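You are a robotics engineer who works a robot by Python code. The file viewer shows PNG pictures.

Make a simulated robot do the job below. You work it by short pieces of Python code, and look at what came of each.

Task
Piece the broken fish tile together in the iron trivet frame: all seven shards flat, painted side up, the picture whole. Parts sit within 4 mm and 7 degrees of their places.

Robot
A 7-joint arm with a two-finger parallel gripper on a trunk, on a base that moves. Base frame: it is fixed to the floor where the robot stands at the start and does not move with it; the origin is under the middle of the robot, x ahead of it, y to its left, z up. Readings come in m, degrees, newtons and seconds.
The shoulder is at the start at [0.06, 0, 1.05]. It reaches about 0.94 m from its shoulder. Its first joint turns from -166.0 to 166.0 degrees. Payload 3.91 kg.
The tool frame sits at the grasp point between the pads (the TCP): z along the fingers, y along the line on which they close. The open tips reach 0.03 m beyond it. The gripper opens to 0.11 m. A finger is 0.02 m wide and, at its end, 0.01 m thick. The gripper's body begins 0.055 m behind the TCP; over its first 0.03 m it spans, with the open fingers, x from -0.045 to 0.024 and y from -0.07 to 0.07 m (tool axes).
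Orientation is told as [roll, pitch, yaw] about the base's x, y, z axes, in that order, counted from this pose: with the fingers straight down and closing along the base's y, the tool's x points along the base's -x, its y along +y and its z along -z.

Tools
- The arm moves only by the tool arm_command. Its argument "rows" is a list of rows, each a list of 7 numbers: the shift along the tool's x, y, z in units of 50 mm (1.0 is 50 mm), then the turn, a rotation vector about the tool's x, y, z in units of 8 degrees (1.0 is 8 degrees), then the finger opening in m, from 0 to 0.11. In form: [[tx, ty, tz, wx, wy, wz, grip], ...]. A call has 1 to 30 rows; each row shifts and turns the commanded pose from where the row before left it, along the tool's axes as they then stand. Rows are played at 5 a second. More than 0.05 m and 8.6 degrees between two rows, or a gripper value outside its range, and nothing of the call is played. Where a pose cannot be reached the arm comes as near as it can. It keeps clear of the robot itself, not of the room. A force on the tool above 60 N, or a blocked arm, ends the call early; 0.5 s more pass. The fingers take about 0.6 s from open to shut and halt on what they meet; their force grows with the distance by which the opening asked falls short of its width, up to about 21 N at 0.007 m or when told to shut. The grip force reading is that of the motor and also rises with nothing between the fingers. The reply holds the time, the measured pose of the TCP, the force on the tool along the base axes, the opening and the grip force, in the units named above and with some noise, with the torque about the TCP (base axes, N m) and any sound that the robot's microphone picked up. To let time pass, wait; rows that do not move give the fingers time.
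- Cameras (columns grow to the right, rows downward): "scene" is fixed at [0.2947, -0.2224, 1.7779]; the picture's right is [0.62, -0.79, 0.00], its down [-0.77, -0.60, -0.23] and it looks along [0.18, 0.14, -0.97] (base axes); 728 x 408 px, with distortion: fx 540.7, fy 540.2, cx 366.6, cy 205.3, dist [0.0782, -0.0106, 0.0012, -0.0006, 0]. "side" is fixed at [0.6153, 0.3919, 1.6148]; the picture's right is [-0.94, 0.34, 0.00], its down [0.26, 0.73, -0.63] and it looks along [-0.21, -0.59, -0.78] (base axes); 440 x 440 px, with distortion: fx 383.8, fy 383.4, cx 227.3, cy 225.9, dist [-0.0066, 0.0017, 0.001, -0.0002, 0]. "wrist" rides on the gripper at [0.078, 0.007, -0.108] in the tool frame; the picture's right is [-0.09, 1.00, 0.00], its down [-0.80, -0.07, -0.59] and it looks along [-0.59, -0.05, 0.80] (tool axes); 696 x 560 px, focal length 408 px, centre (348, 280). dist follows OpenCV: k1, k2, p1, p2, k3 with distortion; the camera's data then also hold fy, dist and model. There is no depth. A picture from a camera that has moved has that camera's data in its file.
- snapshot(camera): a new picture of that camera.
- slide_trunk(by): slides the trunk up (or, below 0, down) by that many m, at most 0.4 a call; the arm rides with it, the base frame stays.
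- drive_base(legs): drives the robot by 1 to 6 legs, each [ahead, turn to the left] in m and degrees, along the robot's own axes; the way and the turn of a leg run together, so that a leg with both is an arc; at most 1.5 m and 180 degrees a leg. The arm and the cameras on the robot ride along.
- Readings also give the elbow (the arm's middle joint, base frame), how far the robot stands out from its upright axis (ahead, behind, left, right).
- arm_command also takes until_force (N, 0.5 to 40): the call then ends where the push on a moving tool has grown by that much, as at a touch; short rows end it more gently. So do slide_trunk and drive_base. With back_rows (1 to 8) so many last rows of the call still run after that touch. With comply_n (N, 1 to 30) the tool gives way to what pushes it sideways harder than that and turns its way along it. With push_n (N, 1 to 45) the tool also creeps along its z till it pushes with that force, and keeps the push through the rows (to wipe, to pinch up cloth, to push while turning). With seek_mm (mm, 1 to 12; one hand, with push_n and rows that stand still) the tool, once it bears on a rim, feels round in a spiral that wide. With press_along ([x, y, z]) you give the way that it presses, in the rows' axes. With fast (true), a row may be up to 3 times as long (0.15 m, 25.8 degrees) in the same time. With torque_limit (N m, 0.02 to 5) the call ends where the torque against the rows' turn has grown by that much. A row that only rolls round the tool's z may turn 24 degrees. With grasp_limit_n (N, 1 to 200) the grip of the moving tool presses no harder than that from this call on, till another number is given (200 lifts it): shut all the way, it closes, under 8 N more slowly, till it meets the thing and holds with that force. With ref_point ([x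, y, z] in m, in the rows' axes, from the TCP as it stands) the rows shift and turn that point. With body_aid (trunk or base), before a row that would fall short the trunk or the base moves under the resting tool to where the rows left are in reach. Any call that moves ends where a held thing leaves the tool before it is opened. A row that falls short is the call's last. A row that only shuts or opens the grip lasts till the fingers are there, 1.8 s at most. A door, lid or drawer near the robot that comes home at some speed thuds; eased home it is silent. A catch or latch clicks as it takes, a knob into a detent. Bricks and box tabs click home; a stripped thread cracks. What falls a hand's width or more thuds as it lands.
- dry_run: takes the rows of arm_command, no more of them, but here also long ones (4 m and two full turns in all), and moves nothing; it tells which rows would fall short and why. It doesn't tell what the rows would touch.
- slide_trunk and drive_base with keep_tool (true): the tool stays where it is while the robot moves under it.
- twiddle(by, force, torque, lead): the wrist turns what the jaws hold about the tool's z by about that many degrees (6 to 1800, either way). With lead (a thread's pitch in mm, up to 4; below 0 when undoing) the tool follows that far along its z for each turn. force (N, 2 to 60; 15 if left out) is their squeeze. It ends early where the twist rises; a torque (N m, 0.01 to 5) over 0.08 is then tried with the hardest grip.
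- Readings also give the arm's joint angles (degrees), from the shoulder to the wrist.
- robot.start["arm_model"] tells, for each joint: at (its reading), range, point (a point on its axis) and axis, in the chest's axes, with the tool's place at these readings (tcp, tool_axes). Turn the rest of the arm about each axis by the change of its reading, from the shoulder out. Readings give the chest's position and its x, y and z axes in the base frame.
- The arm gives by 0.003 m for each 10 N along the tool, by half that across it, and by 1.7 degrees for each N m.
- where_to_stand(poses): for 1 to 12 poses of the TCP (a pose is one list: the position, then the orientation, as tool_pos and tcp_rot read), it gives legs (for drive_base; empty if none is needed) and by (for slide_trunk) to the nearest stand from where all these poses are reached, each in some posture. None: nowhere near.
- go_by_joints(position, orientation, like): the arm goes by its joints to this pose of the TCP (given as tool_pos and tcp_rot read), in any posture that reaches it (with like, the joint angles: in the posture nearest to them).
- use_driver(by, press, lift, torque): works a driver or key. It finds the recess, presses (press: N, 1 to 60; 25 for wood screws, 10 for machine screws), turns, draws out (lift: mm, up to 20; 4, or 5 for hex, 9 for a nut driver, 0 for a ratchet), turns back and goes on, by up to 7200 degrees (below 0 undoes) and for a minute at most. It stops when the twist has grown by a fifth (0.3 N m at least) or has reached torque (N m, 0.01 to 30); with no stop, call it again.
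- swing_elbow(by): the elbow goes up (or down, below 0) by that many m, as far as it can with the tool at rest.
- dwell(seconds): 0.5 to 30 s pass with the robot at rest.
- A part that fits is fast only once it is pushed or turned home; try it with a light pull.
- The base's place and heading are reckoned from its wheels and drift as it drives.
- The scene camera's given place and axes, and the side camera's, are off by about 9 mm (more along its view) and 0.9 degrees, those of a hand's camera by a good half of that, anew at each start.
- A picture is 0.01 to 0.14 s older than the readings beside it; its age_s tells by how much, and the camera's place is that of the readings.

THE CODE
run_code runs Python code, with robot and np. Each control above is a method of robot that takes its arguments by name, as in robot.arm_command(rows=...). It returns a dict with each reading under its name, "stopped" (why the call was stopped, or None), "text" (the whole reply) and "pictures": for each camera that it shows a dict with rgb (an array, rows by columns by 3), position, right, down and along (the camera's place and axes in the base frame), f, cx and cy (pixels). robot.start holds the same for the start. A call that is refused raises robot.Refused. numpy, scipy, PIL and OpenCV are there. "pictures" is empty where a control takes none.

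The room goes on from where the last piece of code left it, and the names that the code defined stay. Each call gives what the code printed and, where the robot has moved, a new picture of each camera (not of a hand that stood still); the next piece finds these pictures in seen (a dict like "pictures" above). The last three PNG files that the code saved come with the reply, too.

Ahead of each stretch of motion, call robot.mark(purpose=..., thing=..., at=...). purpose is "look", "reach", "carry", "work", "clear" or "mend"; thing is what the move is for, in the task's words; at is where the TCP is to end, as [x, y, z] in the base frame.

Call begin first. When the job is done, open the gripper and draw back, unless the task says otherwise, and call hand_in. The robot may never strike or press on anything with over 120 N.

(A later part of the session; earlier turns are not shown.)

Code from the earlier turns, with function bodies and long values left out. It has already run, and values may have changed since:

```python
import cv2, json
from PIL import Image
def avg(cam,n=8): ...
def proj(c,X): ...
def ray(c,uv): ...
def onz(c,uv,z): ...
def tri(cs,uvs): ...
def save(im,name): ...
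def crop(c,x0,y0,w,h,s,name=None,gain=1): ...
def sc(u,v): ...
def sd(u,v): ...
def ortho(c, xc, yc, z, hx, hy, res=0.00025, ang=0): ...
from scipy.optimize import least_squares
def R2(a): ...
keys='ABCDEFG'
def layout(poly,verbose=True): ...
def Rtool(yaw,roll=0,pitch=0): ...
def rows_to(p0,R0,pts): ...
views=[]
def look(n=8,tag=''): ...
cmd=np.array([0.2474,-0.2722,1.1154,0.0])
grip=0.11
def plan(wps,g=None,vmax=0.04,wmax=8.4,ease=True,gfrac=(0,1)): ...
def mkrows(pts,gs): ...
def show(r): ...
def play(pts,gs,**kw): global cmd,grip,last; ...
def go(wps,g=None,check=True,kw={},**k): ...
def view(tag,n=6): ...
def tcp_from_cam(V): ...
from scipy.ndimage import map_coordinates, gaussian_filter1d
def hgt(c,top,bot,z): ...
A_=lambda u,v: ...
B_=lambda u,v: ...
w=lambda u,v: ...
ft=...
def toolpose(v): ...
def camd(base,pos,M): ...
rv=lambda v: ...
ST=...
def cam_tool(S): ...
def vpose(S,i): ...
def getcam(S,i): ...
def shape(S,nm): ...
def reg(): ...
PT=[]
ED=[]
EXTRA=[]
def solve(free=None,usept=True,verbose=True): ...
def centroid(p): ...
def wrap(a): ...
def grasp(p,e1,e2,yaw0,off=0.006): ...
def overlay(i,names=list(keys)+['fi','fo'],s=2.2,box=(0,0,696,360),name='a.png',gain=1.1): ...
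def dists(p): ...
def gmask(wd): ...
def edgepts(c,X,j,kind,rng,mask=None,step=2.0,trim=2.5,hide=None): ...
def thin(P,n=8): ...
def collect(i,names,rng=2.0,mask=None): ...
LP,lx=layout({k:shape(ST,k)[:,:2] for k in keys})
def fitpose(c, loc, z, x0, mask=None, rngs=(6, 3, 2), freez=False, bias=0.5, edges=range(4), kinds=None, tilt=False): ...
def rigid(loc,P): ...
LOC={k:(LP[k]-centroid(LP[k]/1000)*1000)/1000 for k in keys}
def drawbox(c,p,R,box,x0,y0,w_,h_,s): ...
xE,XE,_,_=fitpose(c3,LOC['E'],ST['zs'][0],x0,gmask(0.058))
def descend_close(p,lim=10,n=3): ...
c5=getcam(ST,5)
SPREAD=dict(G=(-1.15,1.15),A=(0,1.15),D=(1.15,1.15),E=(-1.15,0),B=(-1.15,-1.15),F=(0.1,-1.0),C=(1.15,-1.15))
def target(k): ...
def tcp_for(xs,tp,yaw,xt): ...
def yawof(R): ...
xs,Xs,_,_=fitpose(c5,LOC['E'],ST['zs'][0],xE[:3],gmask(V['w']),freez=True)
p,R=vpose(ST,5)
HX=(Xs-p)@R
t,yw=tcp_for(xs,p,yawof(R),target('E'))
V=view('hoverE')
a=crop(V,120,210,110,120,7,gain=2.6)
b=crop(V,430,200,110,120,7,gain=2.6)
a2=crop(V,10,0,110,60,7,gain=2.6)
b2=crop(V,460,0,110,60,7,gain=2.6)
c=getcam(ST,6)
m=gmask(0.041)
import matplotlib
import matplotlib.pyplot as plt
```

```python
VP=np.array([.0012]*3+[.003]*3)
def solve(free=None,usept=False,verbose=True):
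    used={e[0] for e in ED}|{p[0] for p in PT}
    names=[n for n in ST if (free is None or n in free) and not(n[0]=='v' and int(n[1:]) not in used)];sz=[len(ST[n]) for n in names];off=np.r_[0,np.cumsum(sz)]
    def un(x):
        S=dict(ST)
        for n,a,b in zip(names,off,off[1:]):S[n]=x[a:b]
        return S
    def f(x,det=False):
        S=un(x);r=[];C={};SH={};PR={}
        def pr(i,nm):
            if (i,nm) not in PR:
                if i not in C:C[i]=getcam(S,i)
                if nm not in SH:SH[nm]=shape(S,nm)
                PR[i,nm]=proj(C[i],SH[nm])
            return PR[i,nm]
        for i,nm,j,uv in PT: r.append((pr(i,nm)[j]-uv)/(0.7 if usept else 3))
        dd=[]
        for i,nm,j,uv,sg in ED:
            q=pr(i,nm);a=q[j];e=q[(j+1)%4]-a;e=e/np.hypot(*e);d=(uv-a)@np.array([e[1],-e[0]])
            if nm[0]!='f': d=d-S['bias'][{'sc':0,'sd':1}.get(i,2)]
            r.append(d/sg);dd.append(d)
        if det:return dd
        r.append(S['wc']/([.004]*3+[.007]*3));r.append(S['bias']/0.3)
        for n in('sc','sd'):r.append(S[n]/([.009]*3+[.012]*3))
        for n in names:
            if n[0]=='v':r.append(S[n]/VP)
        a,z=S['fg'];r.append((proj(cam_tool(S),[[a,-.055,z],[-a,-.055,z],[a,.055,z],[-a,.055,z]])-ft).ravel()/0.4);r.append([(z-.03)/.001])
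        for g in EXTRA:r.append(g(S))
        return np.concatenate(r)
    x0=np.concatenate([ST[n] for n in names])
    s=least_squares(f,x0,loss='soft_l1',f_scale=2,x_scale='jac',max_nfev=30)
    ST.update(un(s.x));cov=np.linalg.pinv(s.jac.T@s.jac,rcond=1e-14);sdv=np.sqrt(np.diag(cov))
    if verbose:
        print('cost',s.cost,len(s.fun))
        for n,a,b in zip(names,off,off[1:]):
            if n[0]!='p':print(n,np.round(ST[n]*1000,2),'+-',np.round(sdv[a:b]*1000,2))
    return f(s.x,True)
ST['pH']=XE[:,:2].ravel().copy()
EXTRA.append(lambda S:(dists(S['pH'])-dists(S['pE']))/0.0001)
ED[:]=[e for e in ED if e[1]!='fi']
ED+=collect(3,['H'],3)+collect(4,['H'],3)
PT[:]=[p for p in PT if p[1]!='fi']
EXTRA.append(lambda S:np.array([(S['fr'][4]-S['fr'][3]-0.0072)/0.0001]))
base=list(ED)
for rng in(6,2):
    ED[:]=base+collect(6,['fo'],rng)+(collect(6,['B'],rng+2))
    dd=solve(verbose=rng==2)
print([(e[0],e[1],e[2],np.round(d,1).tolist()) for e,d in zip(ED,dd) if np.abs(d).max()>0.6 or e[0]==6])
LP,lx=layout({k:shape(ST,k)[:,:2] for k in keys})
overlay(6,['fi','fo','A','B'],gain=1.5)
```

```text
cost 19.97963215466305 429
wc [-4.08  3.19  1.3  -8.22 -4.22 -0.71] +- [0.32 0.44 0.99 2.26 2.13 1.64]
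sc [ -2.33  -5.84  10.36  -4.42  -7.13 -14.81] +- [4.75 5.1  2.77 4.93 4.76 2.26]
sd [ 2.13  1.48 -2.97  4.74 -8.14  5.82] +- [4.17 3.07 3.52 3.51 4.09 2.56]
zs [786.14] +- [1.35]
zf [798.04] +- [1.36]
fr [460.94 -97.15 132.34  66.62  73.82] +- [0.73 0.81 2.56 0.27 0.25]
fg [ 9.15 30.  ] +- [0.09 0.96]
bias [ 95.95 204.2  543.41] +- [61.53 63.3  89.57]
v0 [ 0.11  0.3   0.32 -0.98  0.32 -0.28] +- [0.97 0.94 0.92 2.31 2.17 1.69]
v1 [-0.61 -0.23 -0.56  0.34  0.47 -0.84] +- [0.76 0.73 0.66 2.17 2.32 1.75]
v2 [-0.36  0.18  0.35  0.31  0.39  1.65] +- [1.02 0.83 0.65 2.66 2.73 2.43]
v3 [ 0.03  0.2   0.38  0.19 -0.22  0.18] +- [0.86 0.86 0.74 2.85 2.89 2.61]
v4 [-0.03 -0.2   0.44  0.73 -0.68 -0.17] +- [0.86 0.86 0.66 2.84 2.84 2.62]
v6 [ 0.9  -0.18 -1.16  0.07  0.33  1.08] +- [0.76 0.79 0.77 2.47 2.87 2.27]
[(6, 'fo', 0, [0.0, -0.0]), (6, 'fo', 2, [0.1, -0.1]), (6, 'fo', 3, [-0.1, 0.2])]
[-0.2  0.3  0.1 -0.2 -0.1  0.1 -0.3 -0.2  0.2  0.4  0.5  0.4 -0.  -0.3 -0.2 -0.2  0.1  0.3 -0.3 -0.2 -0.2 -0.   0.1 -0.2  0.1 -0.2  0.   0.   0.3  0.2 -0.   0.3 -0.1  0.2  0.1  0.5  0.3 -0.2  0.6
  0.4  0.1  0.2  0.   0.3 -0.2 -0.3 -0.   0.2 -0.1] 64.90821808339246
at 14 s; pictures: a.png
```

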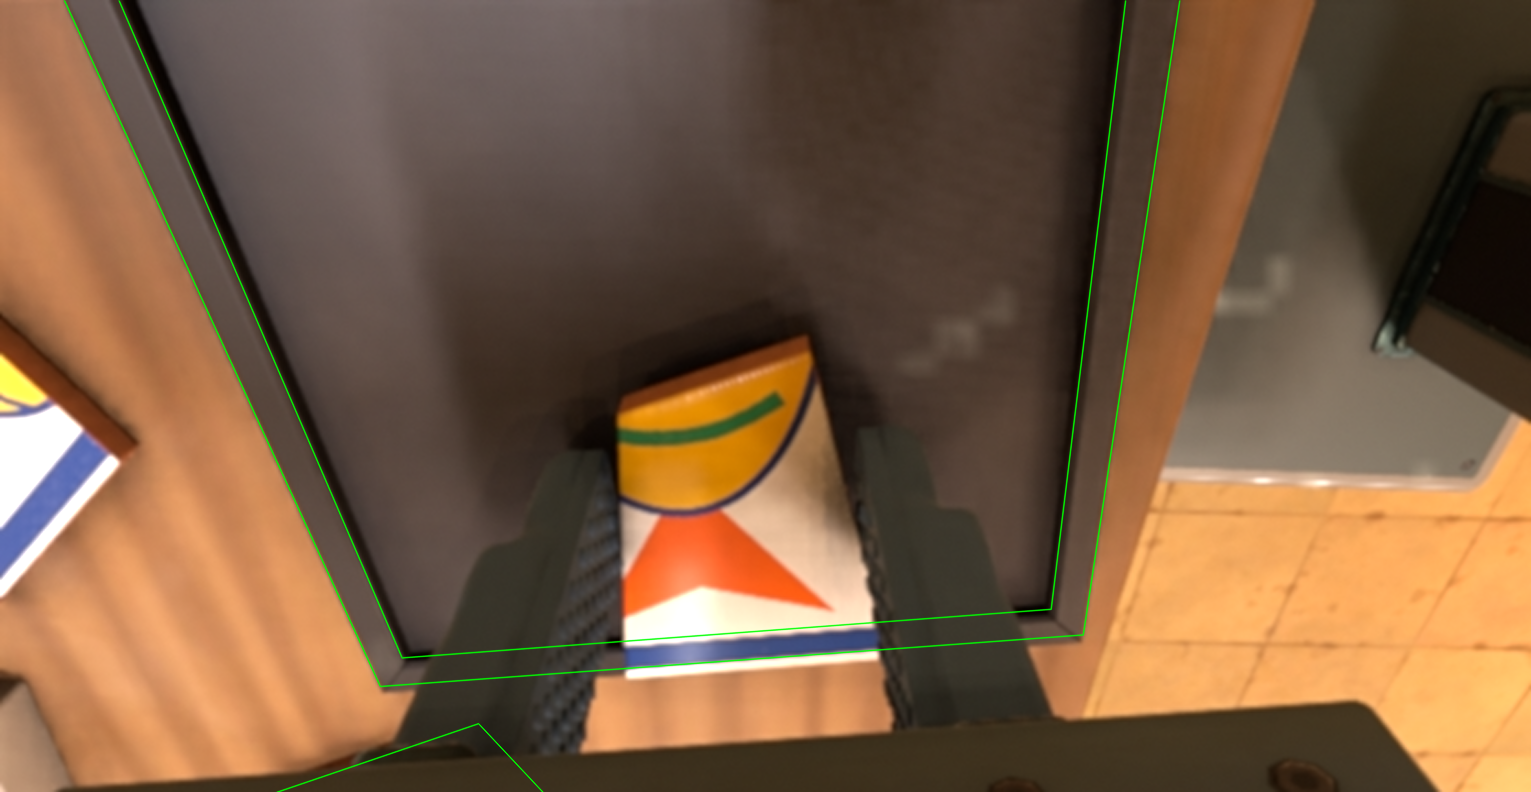

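```python
def heldmask(i,X):
    c=getcam(ST,i);m=gmask(views[i]['w']).astype(np.uint8)
    h=np.zeros_like(m);cv2.fillConvexPoly(h,cv2.convexHull(np.int32(np.round(proj(c,np.vstack([X,X-[0,0,0.007]]))))),1)
    return (m|cv2.dilate(h,np.ones((9,9),np.uint8)))>0
p,R=vpose(ST,6);m6=heldmask(6,HX@R.T+p)
for rng in(6,2):
    ED[:]=base+collect(6,['fo','C'],rng,m6)
    dd=solve(verbose=rng==2)
print([(e[0],e[1],e[2],np.round(d,1).tolist()) for e,d in zip(ED,dd) if np.abs(d).max()>0.6 or e[0]==6])
LP,lx=layout({k:shape(ST,k)[:,:2] for k in keys})
overlay(6,['fi','fo','C','B'],gain=1.5)
def rimprof(c,mask,name='b.png'):
    X=shape(ST,'fo');ds=np.arange(-0.014,0.0041,0.0001);im=np.full((900,1400,3),255,np.uint8)
    for j in range(4):
        ox,oy=(j%2)*700+20,(j//2)*450+430
        for g in range(-14,5):
            x=int(ox+(g+14)*36);cv2.line(im,(x,oy),(x,oy-400),(200,200,200),1);cv2.putText(im,str(g),(x-8,oy+15),0,.4,(0,0,0))
        e=X[(j+1)%4]-X[j];o=(X[j]+X[(j+1)%4])/2-X.mean(0);o/=np.linalg.norm(o)
        for (lo,hi),col in zip([(.05,.25),(.25,.5),(.5,.75),(.75,.95)],[(255,0,0),(0,160,0),(0,0,255),(0,0,0)]):
            P=X[j]+np.outer(np.linspace(lo,hi,60),e);Q=(P[:,None]+ds[None,:,None]*o).reshape(-1,3);uv=proj(c,Q).reshape(60,-1,2)
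            ok=((uv[...,0]>1)&(uv[...,0]<694)&(uv[...,1]>1)&(uv[...,1]<558)).all(1);uv=uv[ok]
            if len(uv):uv=uv[~mask[np.int32(uv[...,1]),np.int32(uv[...,0])].any(1)]
            if len(uv)<2:continue
            y=map_coordinates(c['rgb'].mean(2),[uv[...,1],uv[...,0]],order=3).mean(0)
            cv2.polylines(im,[np.int32(np.c_[ox+(ds*1000+14)*36,oy-y*3])],False,col,1,cv2.LINE_AA)
        dv=c['position']-(X[j]+X[(j+1)%4])/2;cv2.putText(im,'edge %d slope %.2f'%(j,dv@o/dv[2]),(ox,oy-405),0,.6,(0,0,0))
    save(im,name)
rimprof(getcam(ST,6),m6)
```

```text
cost 21.040718526745408 431
wc [-4.07  3.21  1.29 -8.15 -4.16 -0.59] +- [0.32 0.4  0.99 2.01 2.12 1.58]
sc [ -2.18  -5.81  10.87  -3.97  -6.82 -14.8 ] +- [4.74 5.07 2.79 4.9  4.75 2.26]
sd [ 2.35  2.39 -2.7   4.64 -7.99  5.67] +- [4.16 3.1  3.51 3.51 4.08 2.56]
zs [786.04] +- [1.35]
zf [797.95] +- [1.36]
fr [460.88 -96.57 131.82  66.66  73.86] +- [0.74 0.87 2.54 0.27 0.25]
fg [ 9.15 30.01] +- [0.09 0.96]
bias [ 94.14 202.36 539.24] +- [60.18 62.55 85.25]
v0 [ 0.02  0.59  0.45 -0.5   0.52  0.01] +- [0.97 0.96 0.92 2.28 2.16 1.69]
v1 [-0.69  0.19 -0.52  0.68  0.38 -0.63] +- [0.76 0.75 0.66 2.17 2.29 1.71]
v2 [-0.33  0.59  0.3   0.5   0.29  1.47] +- [1.02 0.86 0.64 2.66 2.71 2.39]
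v3 [ 0.02  0.19  0.34  0.18 -0.19  0.18] +- [0.86 0.86 0.74 2.85 2.89 2.61]
v4 [-0.02 -0.19  0.39  0.75 -0.69 -0.17] +- [0.86 0.86 0.66 2.84 2.84 2.62]
v6 [ 1.06 -1.5  -1.19  0.14 -0.33  0.42] +- [0.76 0.84 0.77 2.45 2.66 2.17]
[(6, 'fo', 0, [0.1, -0.0]), (6, 'fo', 2, [0.1, -0.1]), (6, 'C', 2, [-0.0, 0.0]), (6, 'C', 3, [-0.0, 0.0])]
[-0.2  0.3  0.1 -0.2 -0.1  0.1 -0.3 -0.2  0.2  0.4  0.5  0.4 -0.  -0.3 -0.2 -0.2  0.1  0.3 -0.3 -0.2 -0.2 -0.1  0.1 -0.2  0.1 -0.2  0.   0.   0.3  0.2 -0.   0.3 -0.1  0.2  0.1  0.6  0.3 -0.2  0.6
  0.4  0.1  0.2  0.   0.3 -0.2 -0.3 -0.   0.2 -0.1] 64.95279406537905
at 14 s; pictures: a.png, b.png
```

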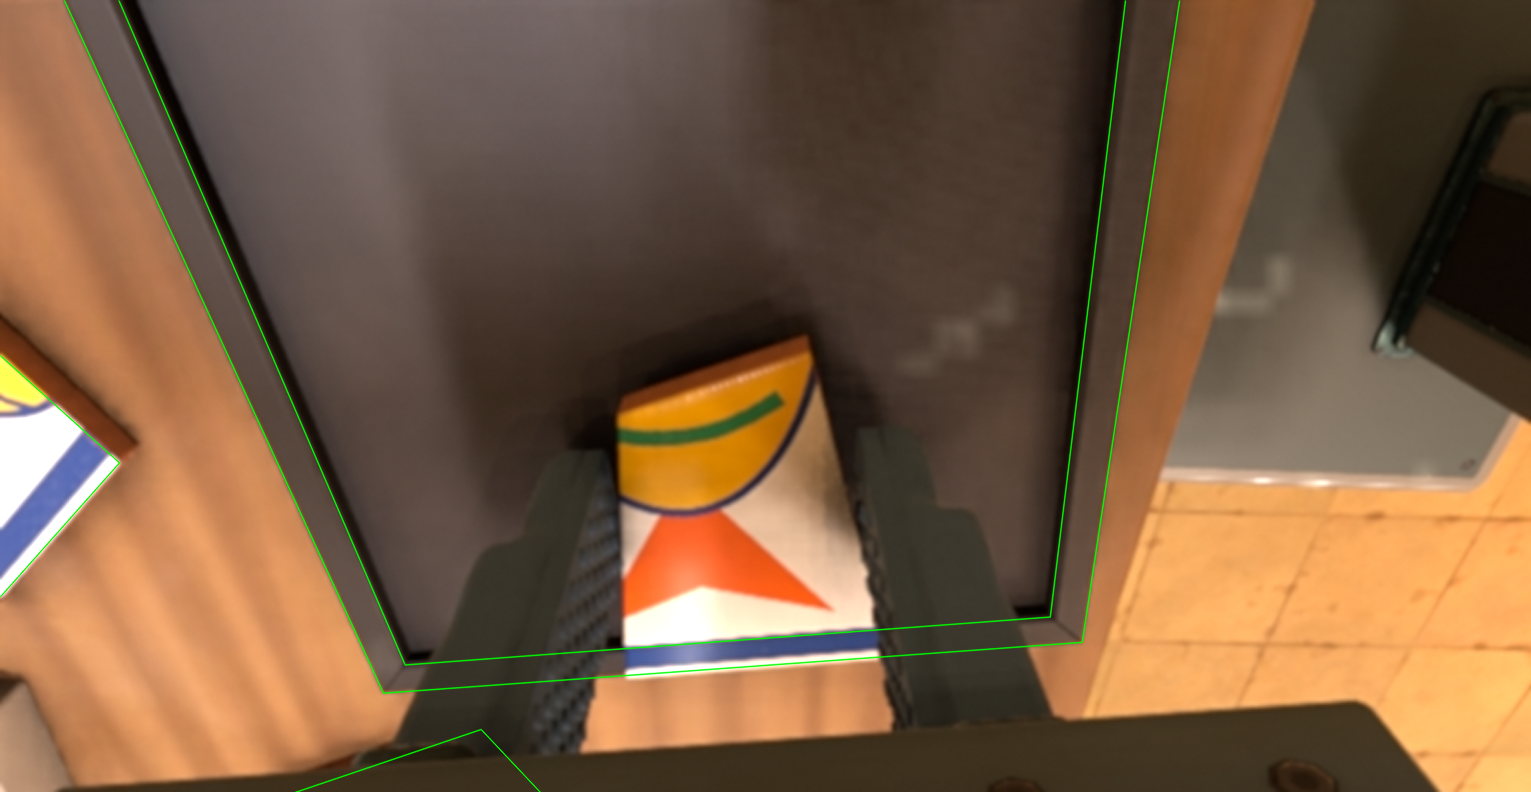

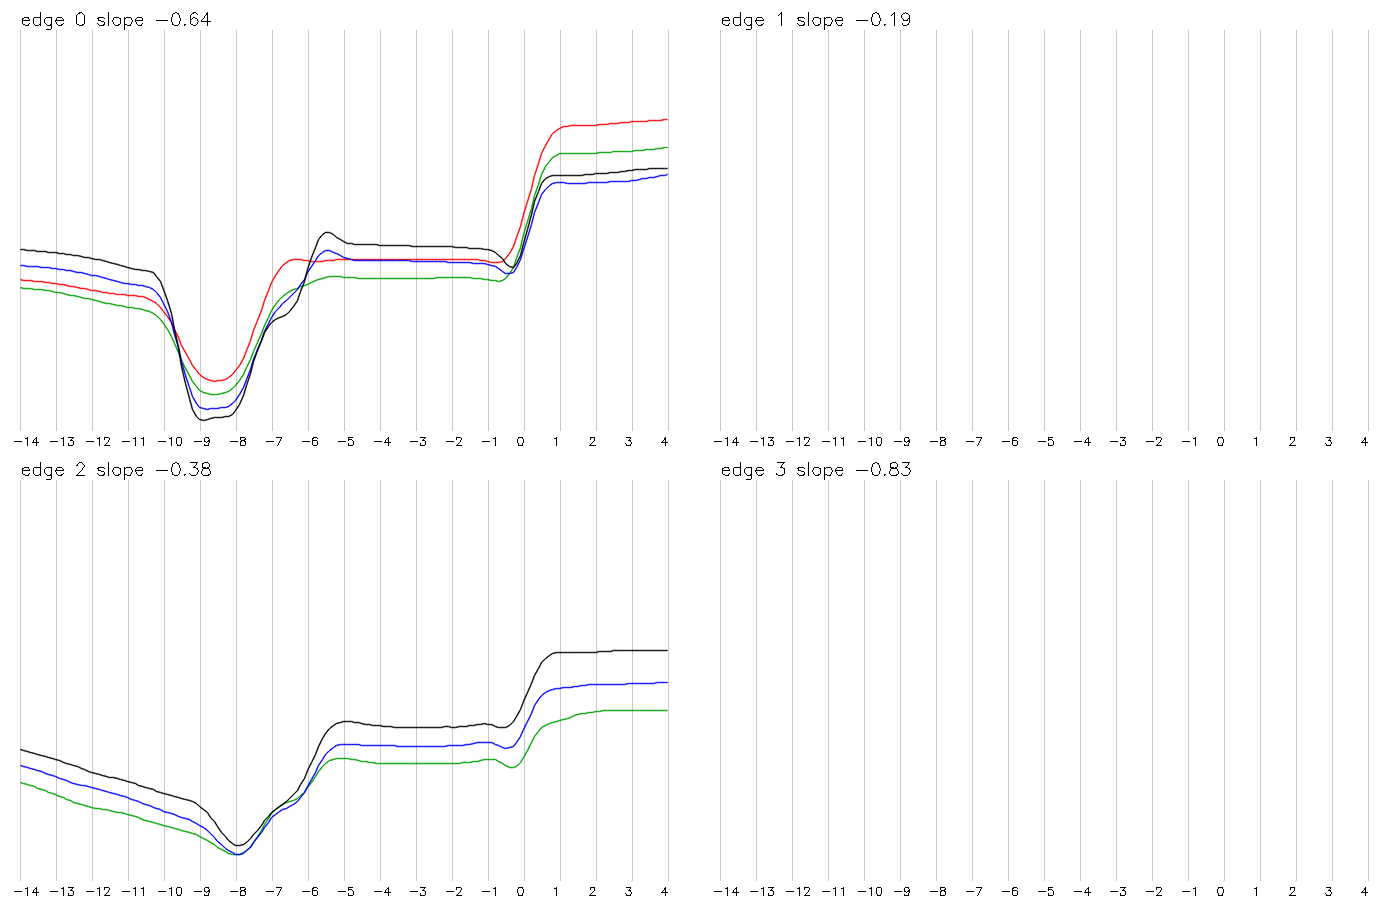

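```python
ct=cam_tool(ST)
def onx(c,uv,x):
    d=ray(c,uv);return c['position']+d*((x-c['position'][0])/d[:,0])[:,None]
q=onx(ct,[[413,193.5],[432,191],[440,196],[452,228],[470,230],[482,258],[516,322]],0.0092);print(np.round(q*1000-[0,29,0],1))
FO=np.c_[q[:,1]-0.029,q[:,2]]
def gmask(wd,dil=5):
    m=np.zeros((560,696),np.uint8);cv2.fillPoly(m,[np.int32([[0,358],[620,317],[696,390],[696,560],[0,560]])],1)
    ct=cam_tool(ST)
    for s in(-1,1):
        for pts in(np.vstack([FO[:4],[0,FO[3,1]]]),np.vstack([[0,FO[3,1]],FO[3:],[FO[-1,0],-.06],[0,-.06]])):
            P=[[x,s*(wd/2+y),z] for x in(-.0092,.0092) for y,z in pts]
            cv2.fillConvexPoly(m,cv2.convexHull(np.int32(np.round(proj(ct,P)))),1)
    return cv2.dilate(m,np.ones((dil,dil),np.uint8))>0
HO=0.07385
def fpoly(f,h=HO):
    return np.c_[np.array([[h,h],[h,-h],[-h,-h],[-h,h]])@R2(f[2]).T+f[:2],np.full(4,f[3])]
PLACED={}  # shard -> (u,v,angle) in the frame
def tile2w(f,x): return np.array([*(f[:2]+R2(f[2]-90)@x[:2]),f[2]-90+x[2]])
def w2tile(f,x): return np.array([*(R2(90-f[2])@(x[:2]-f[:2])),wrap(x[2]-f[2]+90)])
TH=0.0062
def spoly(f,k,x):
    y=tile2w(f,x);return np.c_[LOC[k]@R2(y[2]).T+y[:2],np.full(4,f[3]-0.004+TH)]
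def fitframe(c,mask,f0=None,rngs=(6,2.5,2),use=()):
    f0=np.array([*ST['fr'][:2],np.degrees(ST['fr'][2]),ST['zf'][0]]) if f0 is None else f0;x=f0.copy()
    for rng in rngs:
        X=fpoly(x);obs=[]
        for j in range(4):
            mid=(X[j]+X[(j+1)%4])/2;o=mid-X.mean(0);o/=np.linalg.norm(o);dv=c['position']-mid;face=(dv@o)/dv[2]
            if face>0.02:continue
            T=thin(edgepts(c,X,j,'wood',rng,mask,step=1.))
            if T is not None and T[1]>=6:obs.append((None,j,T[0],np.hypot(.15,(T[2]+.2)/np.sqrt(T[1]/4)),T[1]))
        for k,js in use:
            for j in js:
                T=thin(edgepts(c,spoly(x,k,PLACED[k]),j,'shard',min(rng,3),mask))
                if T is not None and T[1]>=5:obs.append((k,j,T[0],np.hypot(.4,(T[2]+.2)/np.sqrt(T[1]/2)),T[1]))
        def f(x):
            r=[]
            for k,j,uv,sg,_ in obs:
                q=proj(c,fpoly(x) if k is None else spoly(x,k,PLACED[k]));a=q[j];e=q[(j+1)%4]-a;e=e/np.hypot(*e);r+=list(((uv-a)@[e[1],-e[0]]-(0 if k is None else .5))/sg)
            return np.array(r+list((x-f0)/[.002,.002,.4,.0015]))
        s=least_squares(f,x,x_scale=[.001,.001,.3,.001],loss='soft_l1',f_scale=2);x=s.x
    print('frame',np.round(x,4),'sd',np.round(np.sqrt(np.diag(np.linalg.inv(s.jac.T@s.jac)))*[1e3,1e3,1,1e3],2),[(o[0],o[1],o[4]) for o in obs],np.round(s.fun[:-4],1))
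    return x
def rawcam(i):
    S=dict(ST);S['v%d'%i]=np.zeros(6);return getcam(S,i)
def drawp(c,polys,s=2.2,box=(0,0,696,360),name='a.png',gain=1.4):
    x0,y0,w_,h_=box;im=np.clip(crop(c,x0,y0,w_,h_,s,gain=gain),0,255).astype(np.uint8).copy()
    for X in polys:
        q=(proj(c,X)-[x0,y0]+.5)*s-.5;cv2.polylines(im,[np.int32(q*16)],True,(0,255,0),1,cv2.LINE_AA,4)
    save(im,name)
def hull_mask(c,X,dil=7,th=0.0065):
    h=np.zeros(c['rgb'].shape[:2],np.uint8);cv2.fillConvexPoly(h,cv2.convexHull(np.int32(np.round(proj(c,np.vstack([X,X-[0,0,th]]))))),1)
    return cv2.dilate(h,np.ones((dil,dil),np.uint8))>0
def nominal(k): return np.array([*centroid(LP[k]/1000),0.])
def goal(k): return nominal(k)+[*np.array(SPREAD[k])/1000,0]
def hover_measure(k,i,use=(),f0=None):
    global HX
    c=rawcam(i);p,R=views[i]['pose'];m=gmask(views[i]['w']);X0=HX@R.T+p
    xs,Xs,ob,res=fitpose(c,LOC[k],X0[:,2].mean(),rigid(LOC[k],X0),m,rngs=(4,2,2),freez=True)
    xt,Xt,_,_=fitpose(c,LOC[k],xs[3],xs[:3],m,rngs=(2,2),freez=True,tilt=True)
    H=(Xs-p)@R;print('held',np.round(xs[:4],4),ob,res,'tilt',np.round(xt[4:],2),'slip mm',np.round((H-HX).mean(0)*1000,2),'depth',round(30-H[:,2].mean()*1000,2))
    m2=m|hull_mask(c,Xs);f=fitframe(c,m2,f0,use=use)
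    t,yw=tcp_for(xs,p,yawof(R),tile2w(f,goal(k)))
    d=np.array([*(t-p[:2]),f[3]-0.004+TH-xs[3],wrap(yw-yawof(R))])
    print('now vs nominal',np.round((w2tile(f,xs)-nominal(k))*[1e3,1e3,1],2),'delta to seat (mm,deg)',np.round(d*[1e3,1e3,1e3,1],2),'tips above rim',round((p[2]-.03-f[3])*1000,2))
    drawp(c,[Xs,fpoly(f),fpoly(f,.067)]+[spoly(f,kk,x) for kk,x in PLACED.items()])
    return d,f,xs
LOC={k:(LP[k]-centroid(LP[k]/1000)*1000)/1000 for k in keys}
SPREAD=dict(G=(-1.25,1.25),A=(0,1.25),D=(1.25,1.25),E=(-1.2,0),B=(-1.25,-1.25),F=(0.1,-1.1),C=(1.25,-1.25))
d,f6,xs=hover_measure('E',6)
c=rawcam(6);X=rigid(LOC['E'],HX@views[6]['pose'][1].T+views[6]['pose'][0]);_,X,_,_=fitpose(c,LOC['E'],xs[3],xs[:3],gmask(.041))
hs=np.arange(-0.002,0.0101,0.0005)
print(np.c_[hs*1000,[round(map_coordinates(c['rgb'][...,0],proj(c,X[2]+np.outer(np.linspace(.15,.85,30),X[3]-X[2])-[0,0,h]).T[::-1],order=3).mean()) for h in hs]].T)
```

```text
[[  9.2   0.5  29.8]
 [  9.2   7.4  30.5]
 [  9.2   9.4  26. ]
 [  9.2   8.8   3.3]
 [  9.2  13.8   1.2]
 [  9.2  13.3 -14. ]
 [  9.2  13.8 -39.8]]
held [  0.4475  -0.0586 -82.4127   0.8115] [(0, 56), (1, 19), (2, 36), (3, 27)] [-1.5 -0.1  0.2  2.4 -0.1 -1.8  1.2  0.8] tilt [ 0.24 -0.6 ] slip mm [-0.16 -0.12  0.27] depth 4.16
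frame [ 0.4598 -0.0952  7.4704  0.7992] sd [0.03 0.09 0.04 0.06] [(None, 0, 340), (None, 2, 286), (None, 3, 37)] [-0.3  0.2  0.1 -0.1  0.2 -0.1]
now vs nominal [0.5  0.46 0.12] delta to seat (mm,deg) [ -0.7    1.62 -10.08  -0.12] tips above rim 8.12
[[ -2.   -1.5  -1.   -0.5   0.    0.5   1.    1.5   2.    2.5   3.    3.5   4.    4.5   5.    5.5   6.    6.5   7.    7.5   8.    8.5   9.    9.5  10. ]
 [152.  150.  144.  134.  123.  111.   99.   90.   83.   80.   78.   78.   77.   77.   76.   75.   74.   70.   64.   55.   44.   33.   24.   17.   13. ]]
at 14 s; pictures: a.png
```

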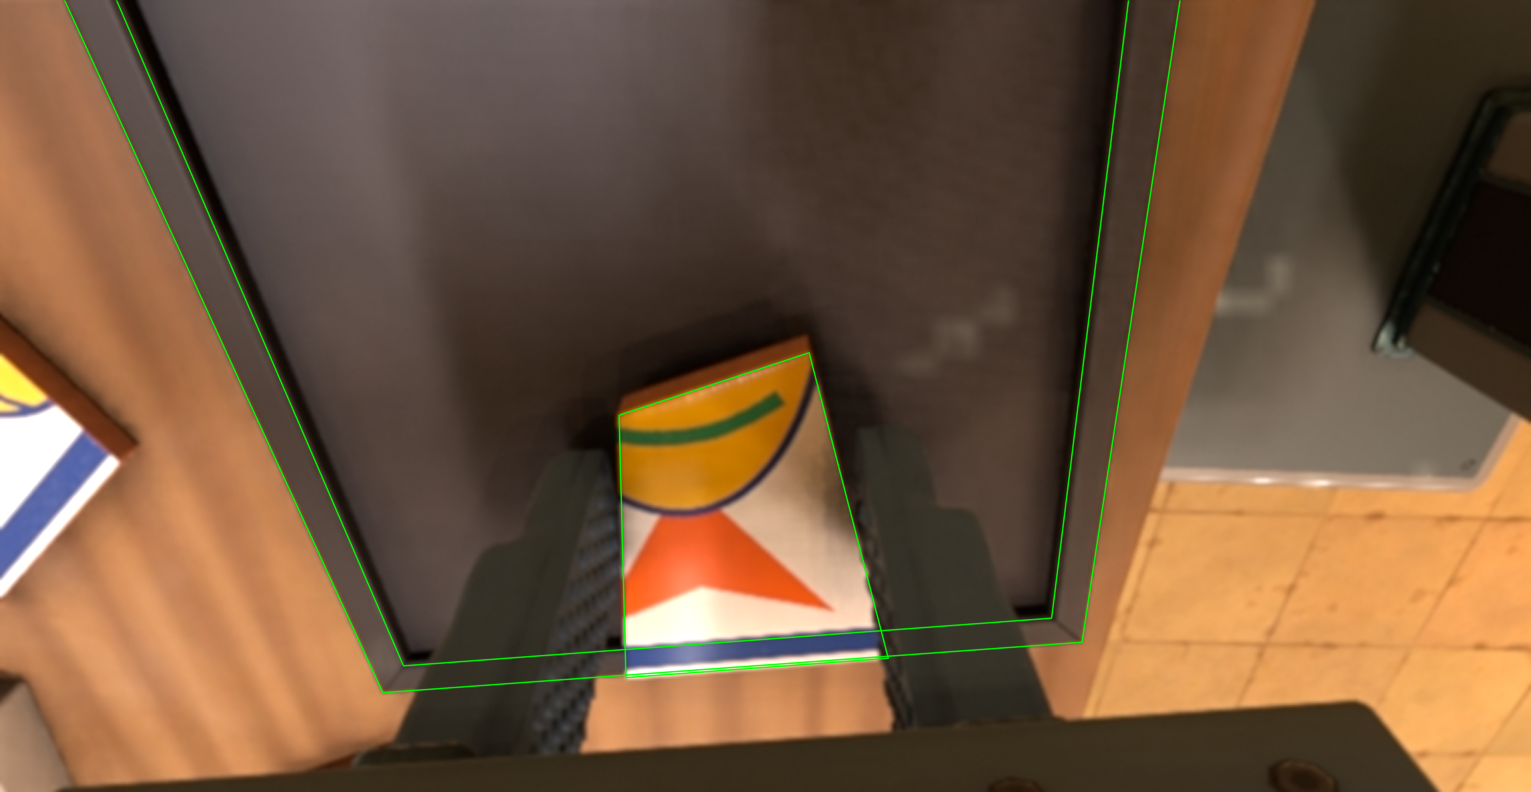

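```python
TH=0.007
for i,v in enumerate(views):print(v['tag'],np.round((tcp_from_cam(v)[0]-v['cmd'][:3])*1000,1),np.round((v['tp']-v['cmd'][:3])*1000,1),np.round(tcp_from_cam(v)[1]-[0,0,v['cmd'][3]],2))
def lower(d,fr=(.35,.65,.88,1),**kw):
    pts=[cmd+d*np.array([min(1,f*2.2)]*2+[f,min(1,f*2.2)]) for f in fr];return play(pts,[grip]*len(pts),**kw)
lower(np.array([d[0],d[1],-0.009,d[3]]),until_force=4)
V=view('seatE');reg()
d,f7,xs=hover_measure('E',7)
```

```text
start [-0.1  0.8  0. ] [-1.1 -0.1 -0.3] [0. 0. 0.]
way1 [-1.7  1.9  1.2] [-1.7  1.1  1.3] [ 0.03  0.01 -0.08]
overE [-0.6  0.7  1.1] [-0.3  0.6 -0.5] [ 0.02 -0.02 -0.02]
overE2 [-1.1  1.  -0.6] [-1.3  1.4  0.2] [-0.36 -0.1  -0.03]
overE3 [-1.1  1.8 -0.3] [-0.4  0.1 -1. ] [-0.24 -0.   -0.19]
gripE [ 0.2  1.3 -0.9] [-0.1 -0.6 -0.8] [-0.2  -0.02 -0.21]
hoverE [0.4 0.5 0.4] [-2.1 -0.4  0.2] [-0.29  0.02  0.14]
t 15.7 pos [0.4487, -0.0664, 0.8283] rot [-0.2, 0.0, 97.2] cmd [ 0.4486 -0.067   0.828  97.0217] F [-0.3, 0.4, -0.8] w 0.041 9.9 stop None j [10.1, 30.2, -0.8, 134.3, 1.5, 15.3, -109.4]
  > joints allow a turn about the tool's z of: [350.0, -130.0]
held [  0.4472  -0.056  -82.5311   0.8025] [(0, 56), (1, 26), (2, 43), (3, 38)] [-1.  -0.5  2.3 -0.2 -0.2 -1.5  1.3  0.4] tilt [-0.05 -0.64] slip mm [ 0.05 -0.03 -0.12] depth 4.55
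frame [ 0.4599 -0.0955  7.4644  0.7982] sd [0.03 0.09 0.05 0.06] [(None, 0, 351), (None, 2, 292), (None, 3, 166)] [-1.3  0.9  0.5 -0.6  0.7 -0.7]
now vs nominal [-2.42  0.37  0.  ] delta to seat (mm,deg) [-0.21 -1.26 -1.27 -0.  ] tips above rim -0.27
at 16 s; pictures: scene, wrist, side, a.png
```

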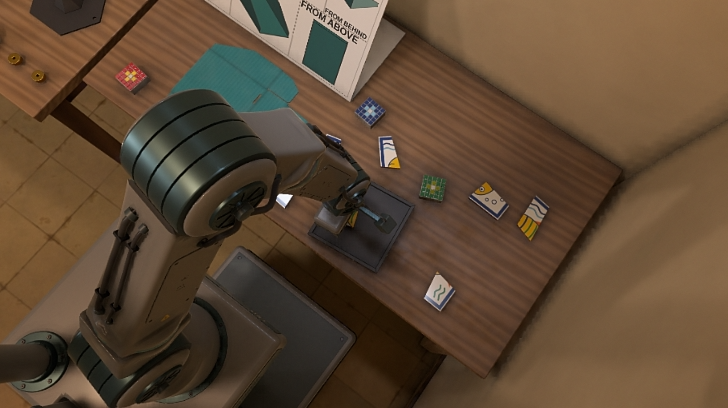

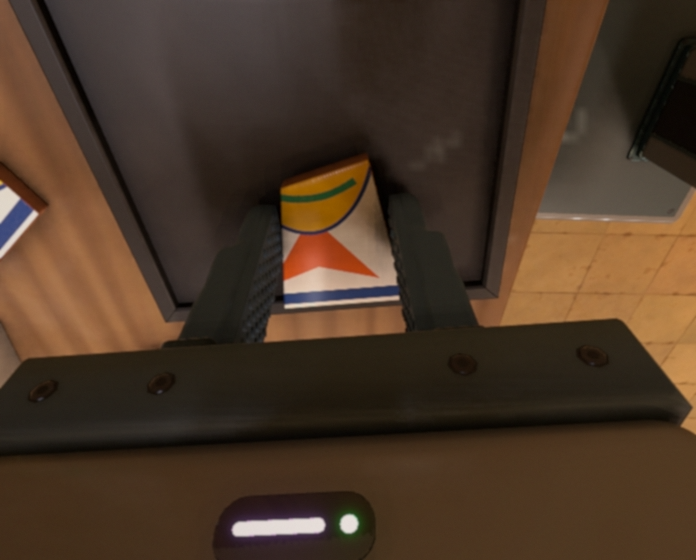

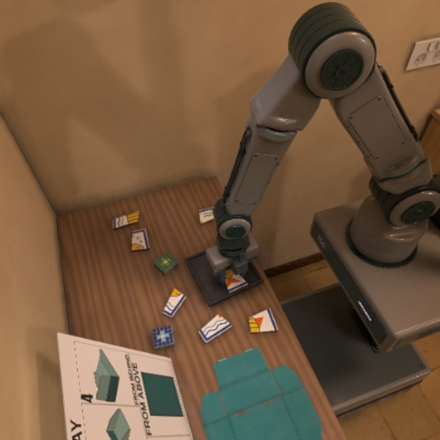

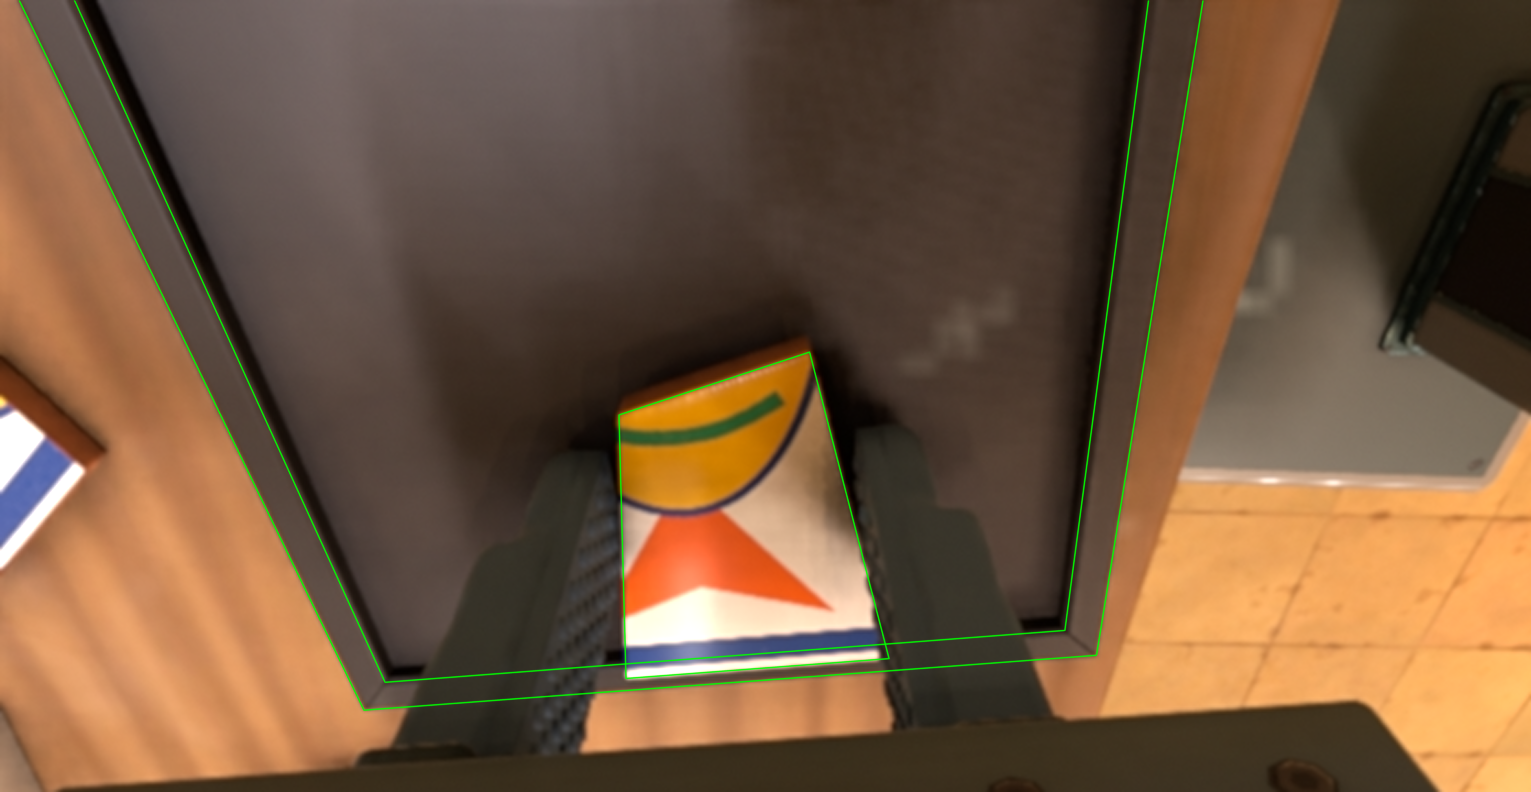

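```python
ims=[]
for i,f in((6,f6),(7,f7)):
    c=rawcam(i);p,R=views[i]['pose'];X0=HX@R.T+p;_,Xs,_,_=fitpose(c,LOC['E'],X0[:,2].mean(),rigid(LOC['E'],X0),gmask(.041),rngs=(4,2,2),freez=True)
    drawp(c,[Xs,fpoly(f),fpoly(f,.067)],s=4.4,box=(155,265,355,70),name='t.png',gain=2);ims.append(np.array(Image.open('t.png')))
    ims.append(np.clip(crop(c,155,265,355,70,4.4,gain=2),0,255).astype(np.uint8))
    print(i,'frame in tool',np.round((fpoly(f).mean(0)-p)@R*1000,2),np.round(p,4),np.round(tcp_from_cam(views[i])[0],4),views[i]['tp'])
save(np.vstack(ims),'a.png')
S2=avg('scene');D3=avg('side')
for nm,im in(('sc',S2),('sd',D3)):
    c=dict(getcam(ST,nm));print(nm,'start');fitframe(c,None,rngs=(2,1.5));c['rgb']=im['rgb'];fitframe(c,None,rngs=(2,1.5))
```

```text
6 frame in tool [27.8  -7.68 38.17] [ 0.4485 -0.0686  0.8373] [ 0.4497 -0.0681  0.8374] [ 0.4472 -0.0691  0.8372]
7 frame in tool [30.91 -7.85 29.82] [ 0.4482 -0.0658  0.828 ] [ 0.4477 -0.0651  0.8276] [ 0.4487 -0.0664  0.8283]
sc start
frame [ 0.4613 -0.0965  7.5168  0.798 ] sd [0.41 0.38 0.2  1.46] [(None, 0, 73), (None, 3, 72)] [ 0.   0.   0.1 -0.1]
frame [ 0.4612 -0.0963  7.5074  0.798 ] sd [0.45 0.5  0.3  1.46] [(None, 0, 48), (None, 3, 13)] [ 0.3 -0.3 -0.4  0.4]
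sd start
frame [ 0.4613 -0.0967  7.4439  0.7979] sd [0.48 0.97 0.27 1.31] [(None, 1, 51), (None, 2, 47)] [-0.1  0.1  0.3 -0.4]
frame [ 0.4617 -0.0971  7.6211  0.798 ] sd [0.57 1.   0.36 1.32] [(None, 1, 32), (None, 2, 20)] [-0.6  0.7  0.2 -0.3]
at 16 s; pictures: t.png, a.png
```

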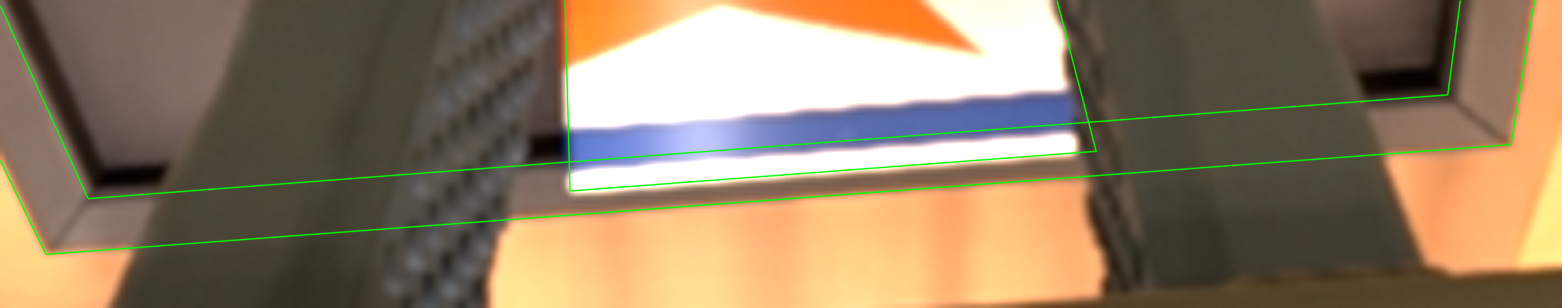

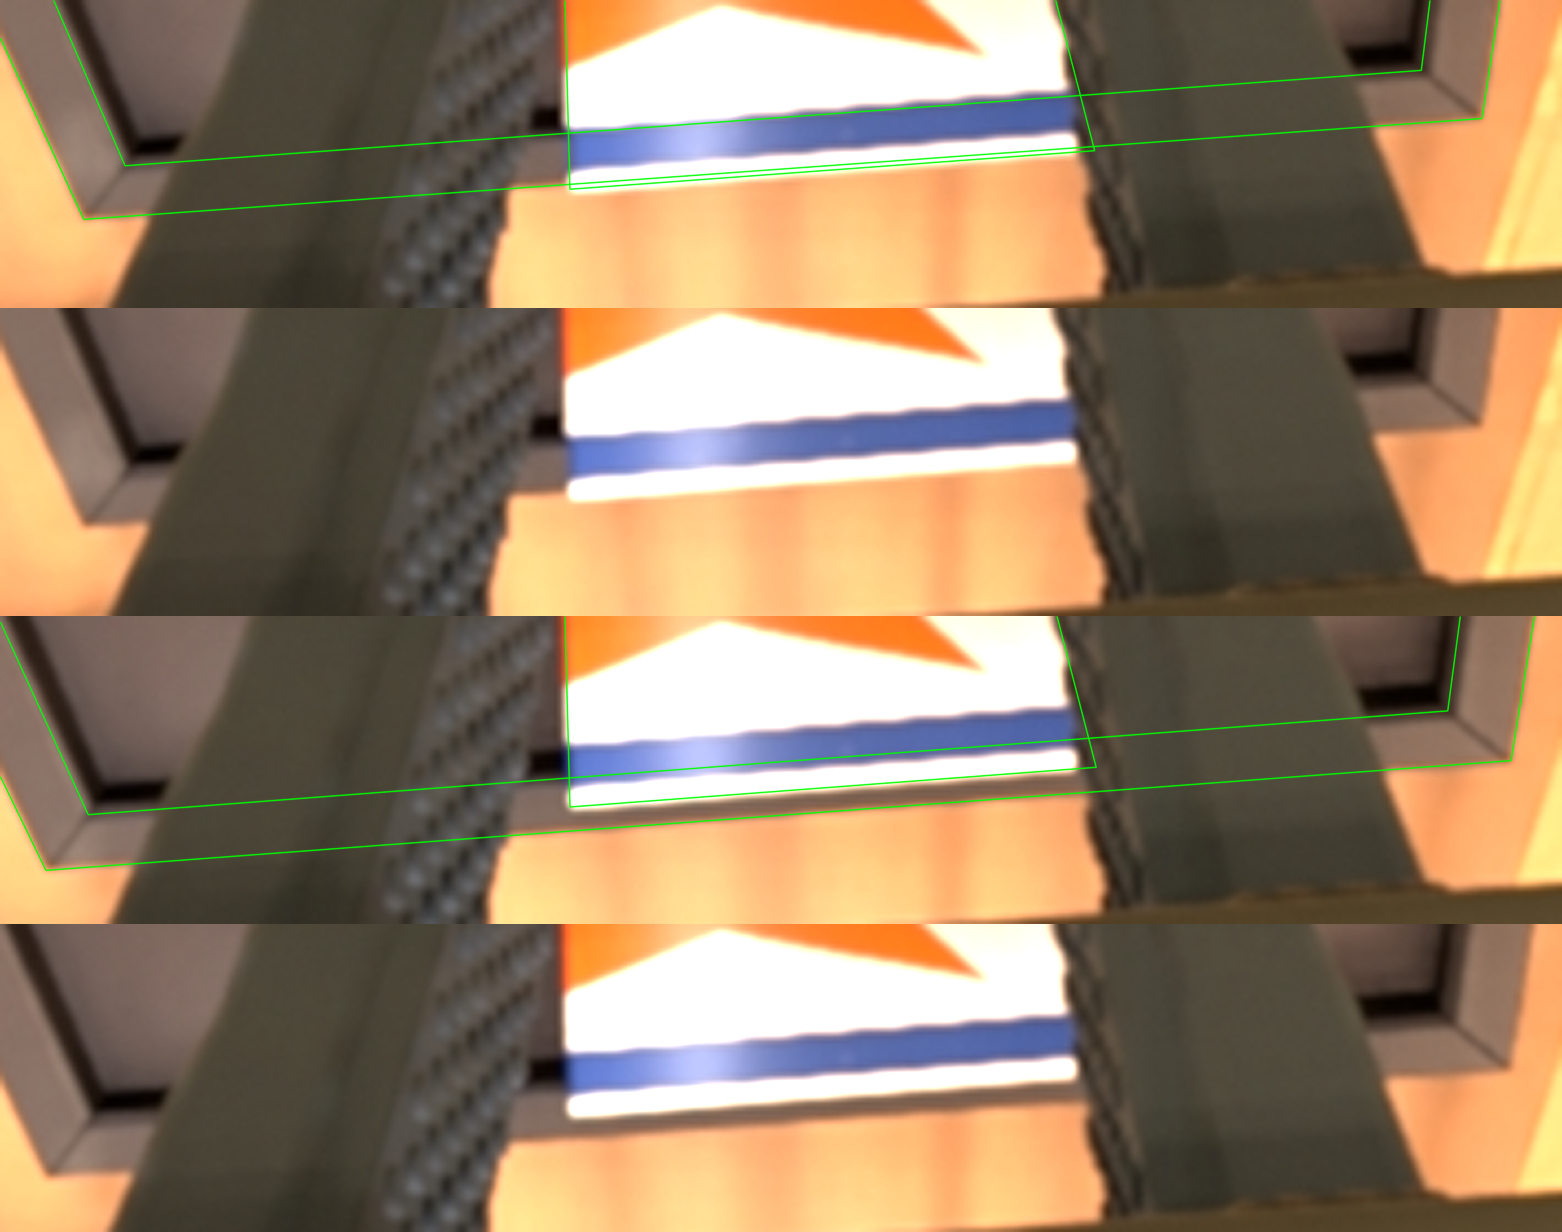

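```python
def seat_open(d,g):
    p=cmd+d;return play([p,p,p],[grip,grip,g])
seat_open(np.array([-0.0002,-0.0010,-0.0009,0]),0.050)
V=view('relE');reg()
def placed_measure(k,i,guess=None,use=(),f0=None,freez=True):
    c=rawcam(i);m=gmask(views[i]['w']);f=np.array([*ST['fr'][:2],np.degrees(ST['fr'][2]),ST['zf'][0]]) if f0 is None else f0
    g=goal(k) if guess is None else guess
    f=fitframe(c,m|hull_mask(c,spoly(f,k,g),9),f0,use=use)
    z=f[3]-0.004+TH
    xs,Xs,ob,res=fitpose(c,LOC[k],z,tile2w(f,g),m,rngs=(5,2,2),freez=False)
    xt,Xt,_,rt=fitpose(c,LOC[k],z,xs[:3],m,rngs=(2,2),freez=True,tilt=True)
    x=w2tile(f,xs);print(k,'vs nominal',np.round((x-nominal(k))*[1e3,1e3,1],2),ob,res,'| free fit',np.round((w2tile(f,xt)-nominal(k))*[1e3,1e3,1],2),'dz',round((xt[3]-z)*1000,2),'tilt',np.round(xt[4:],2))
    drawp(c,[Xs,fpoly(f),fpoly(f,.067)]+[spoly(f,kk,y) for kk,y in PLACED.items() if kk!=k])
    return x,f
x,f=placed_measure('E',8,f0=f7)
```

```text
t 16.6 pos [0.4477, -0.0678, 0.8253] rot [-0.2, -0.1, 97.2] cmd [ 0.4484 -0.068   0.8271 97.0217] F [0.6, -0.6, 0.4] w 0.0501 0.1 stop None j [10.5, 30.4, -0.7, 134.3, 1.5, 15.1, -109.7]
  > mean force: [-0.33, 0.47, 1.24]
  > joints allow a turn about the tool's z of: [350.0, -130.0]
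frame [ 0.4602 -0.0951  7.5208  0.7985] sd [0.03 0.08 0.05 0.05] [(None, 0, 357), (None, 2, 293), (None, 3, 158)] [-0.5  0.4  0.2 -0.3  0.3 -0.3]
E vs nominal [-1.65 -0.09  0.07] [(0, 58), (1, 42), (2, 43), (3, 59)] [3.5 3.8 3.4 1.9 2.1 0.9 3.3 2.4] | free fit [-0.99 -0.2   0.07] dz 1.27 tilt [-0.01 -0.3 ]
at 17 s; pictures: scene, wrist, side, a.png
```

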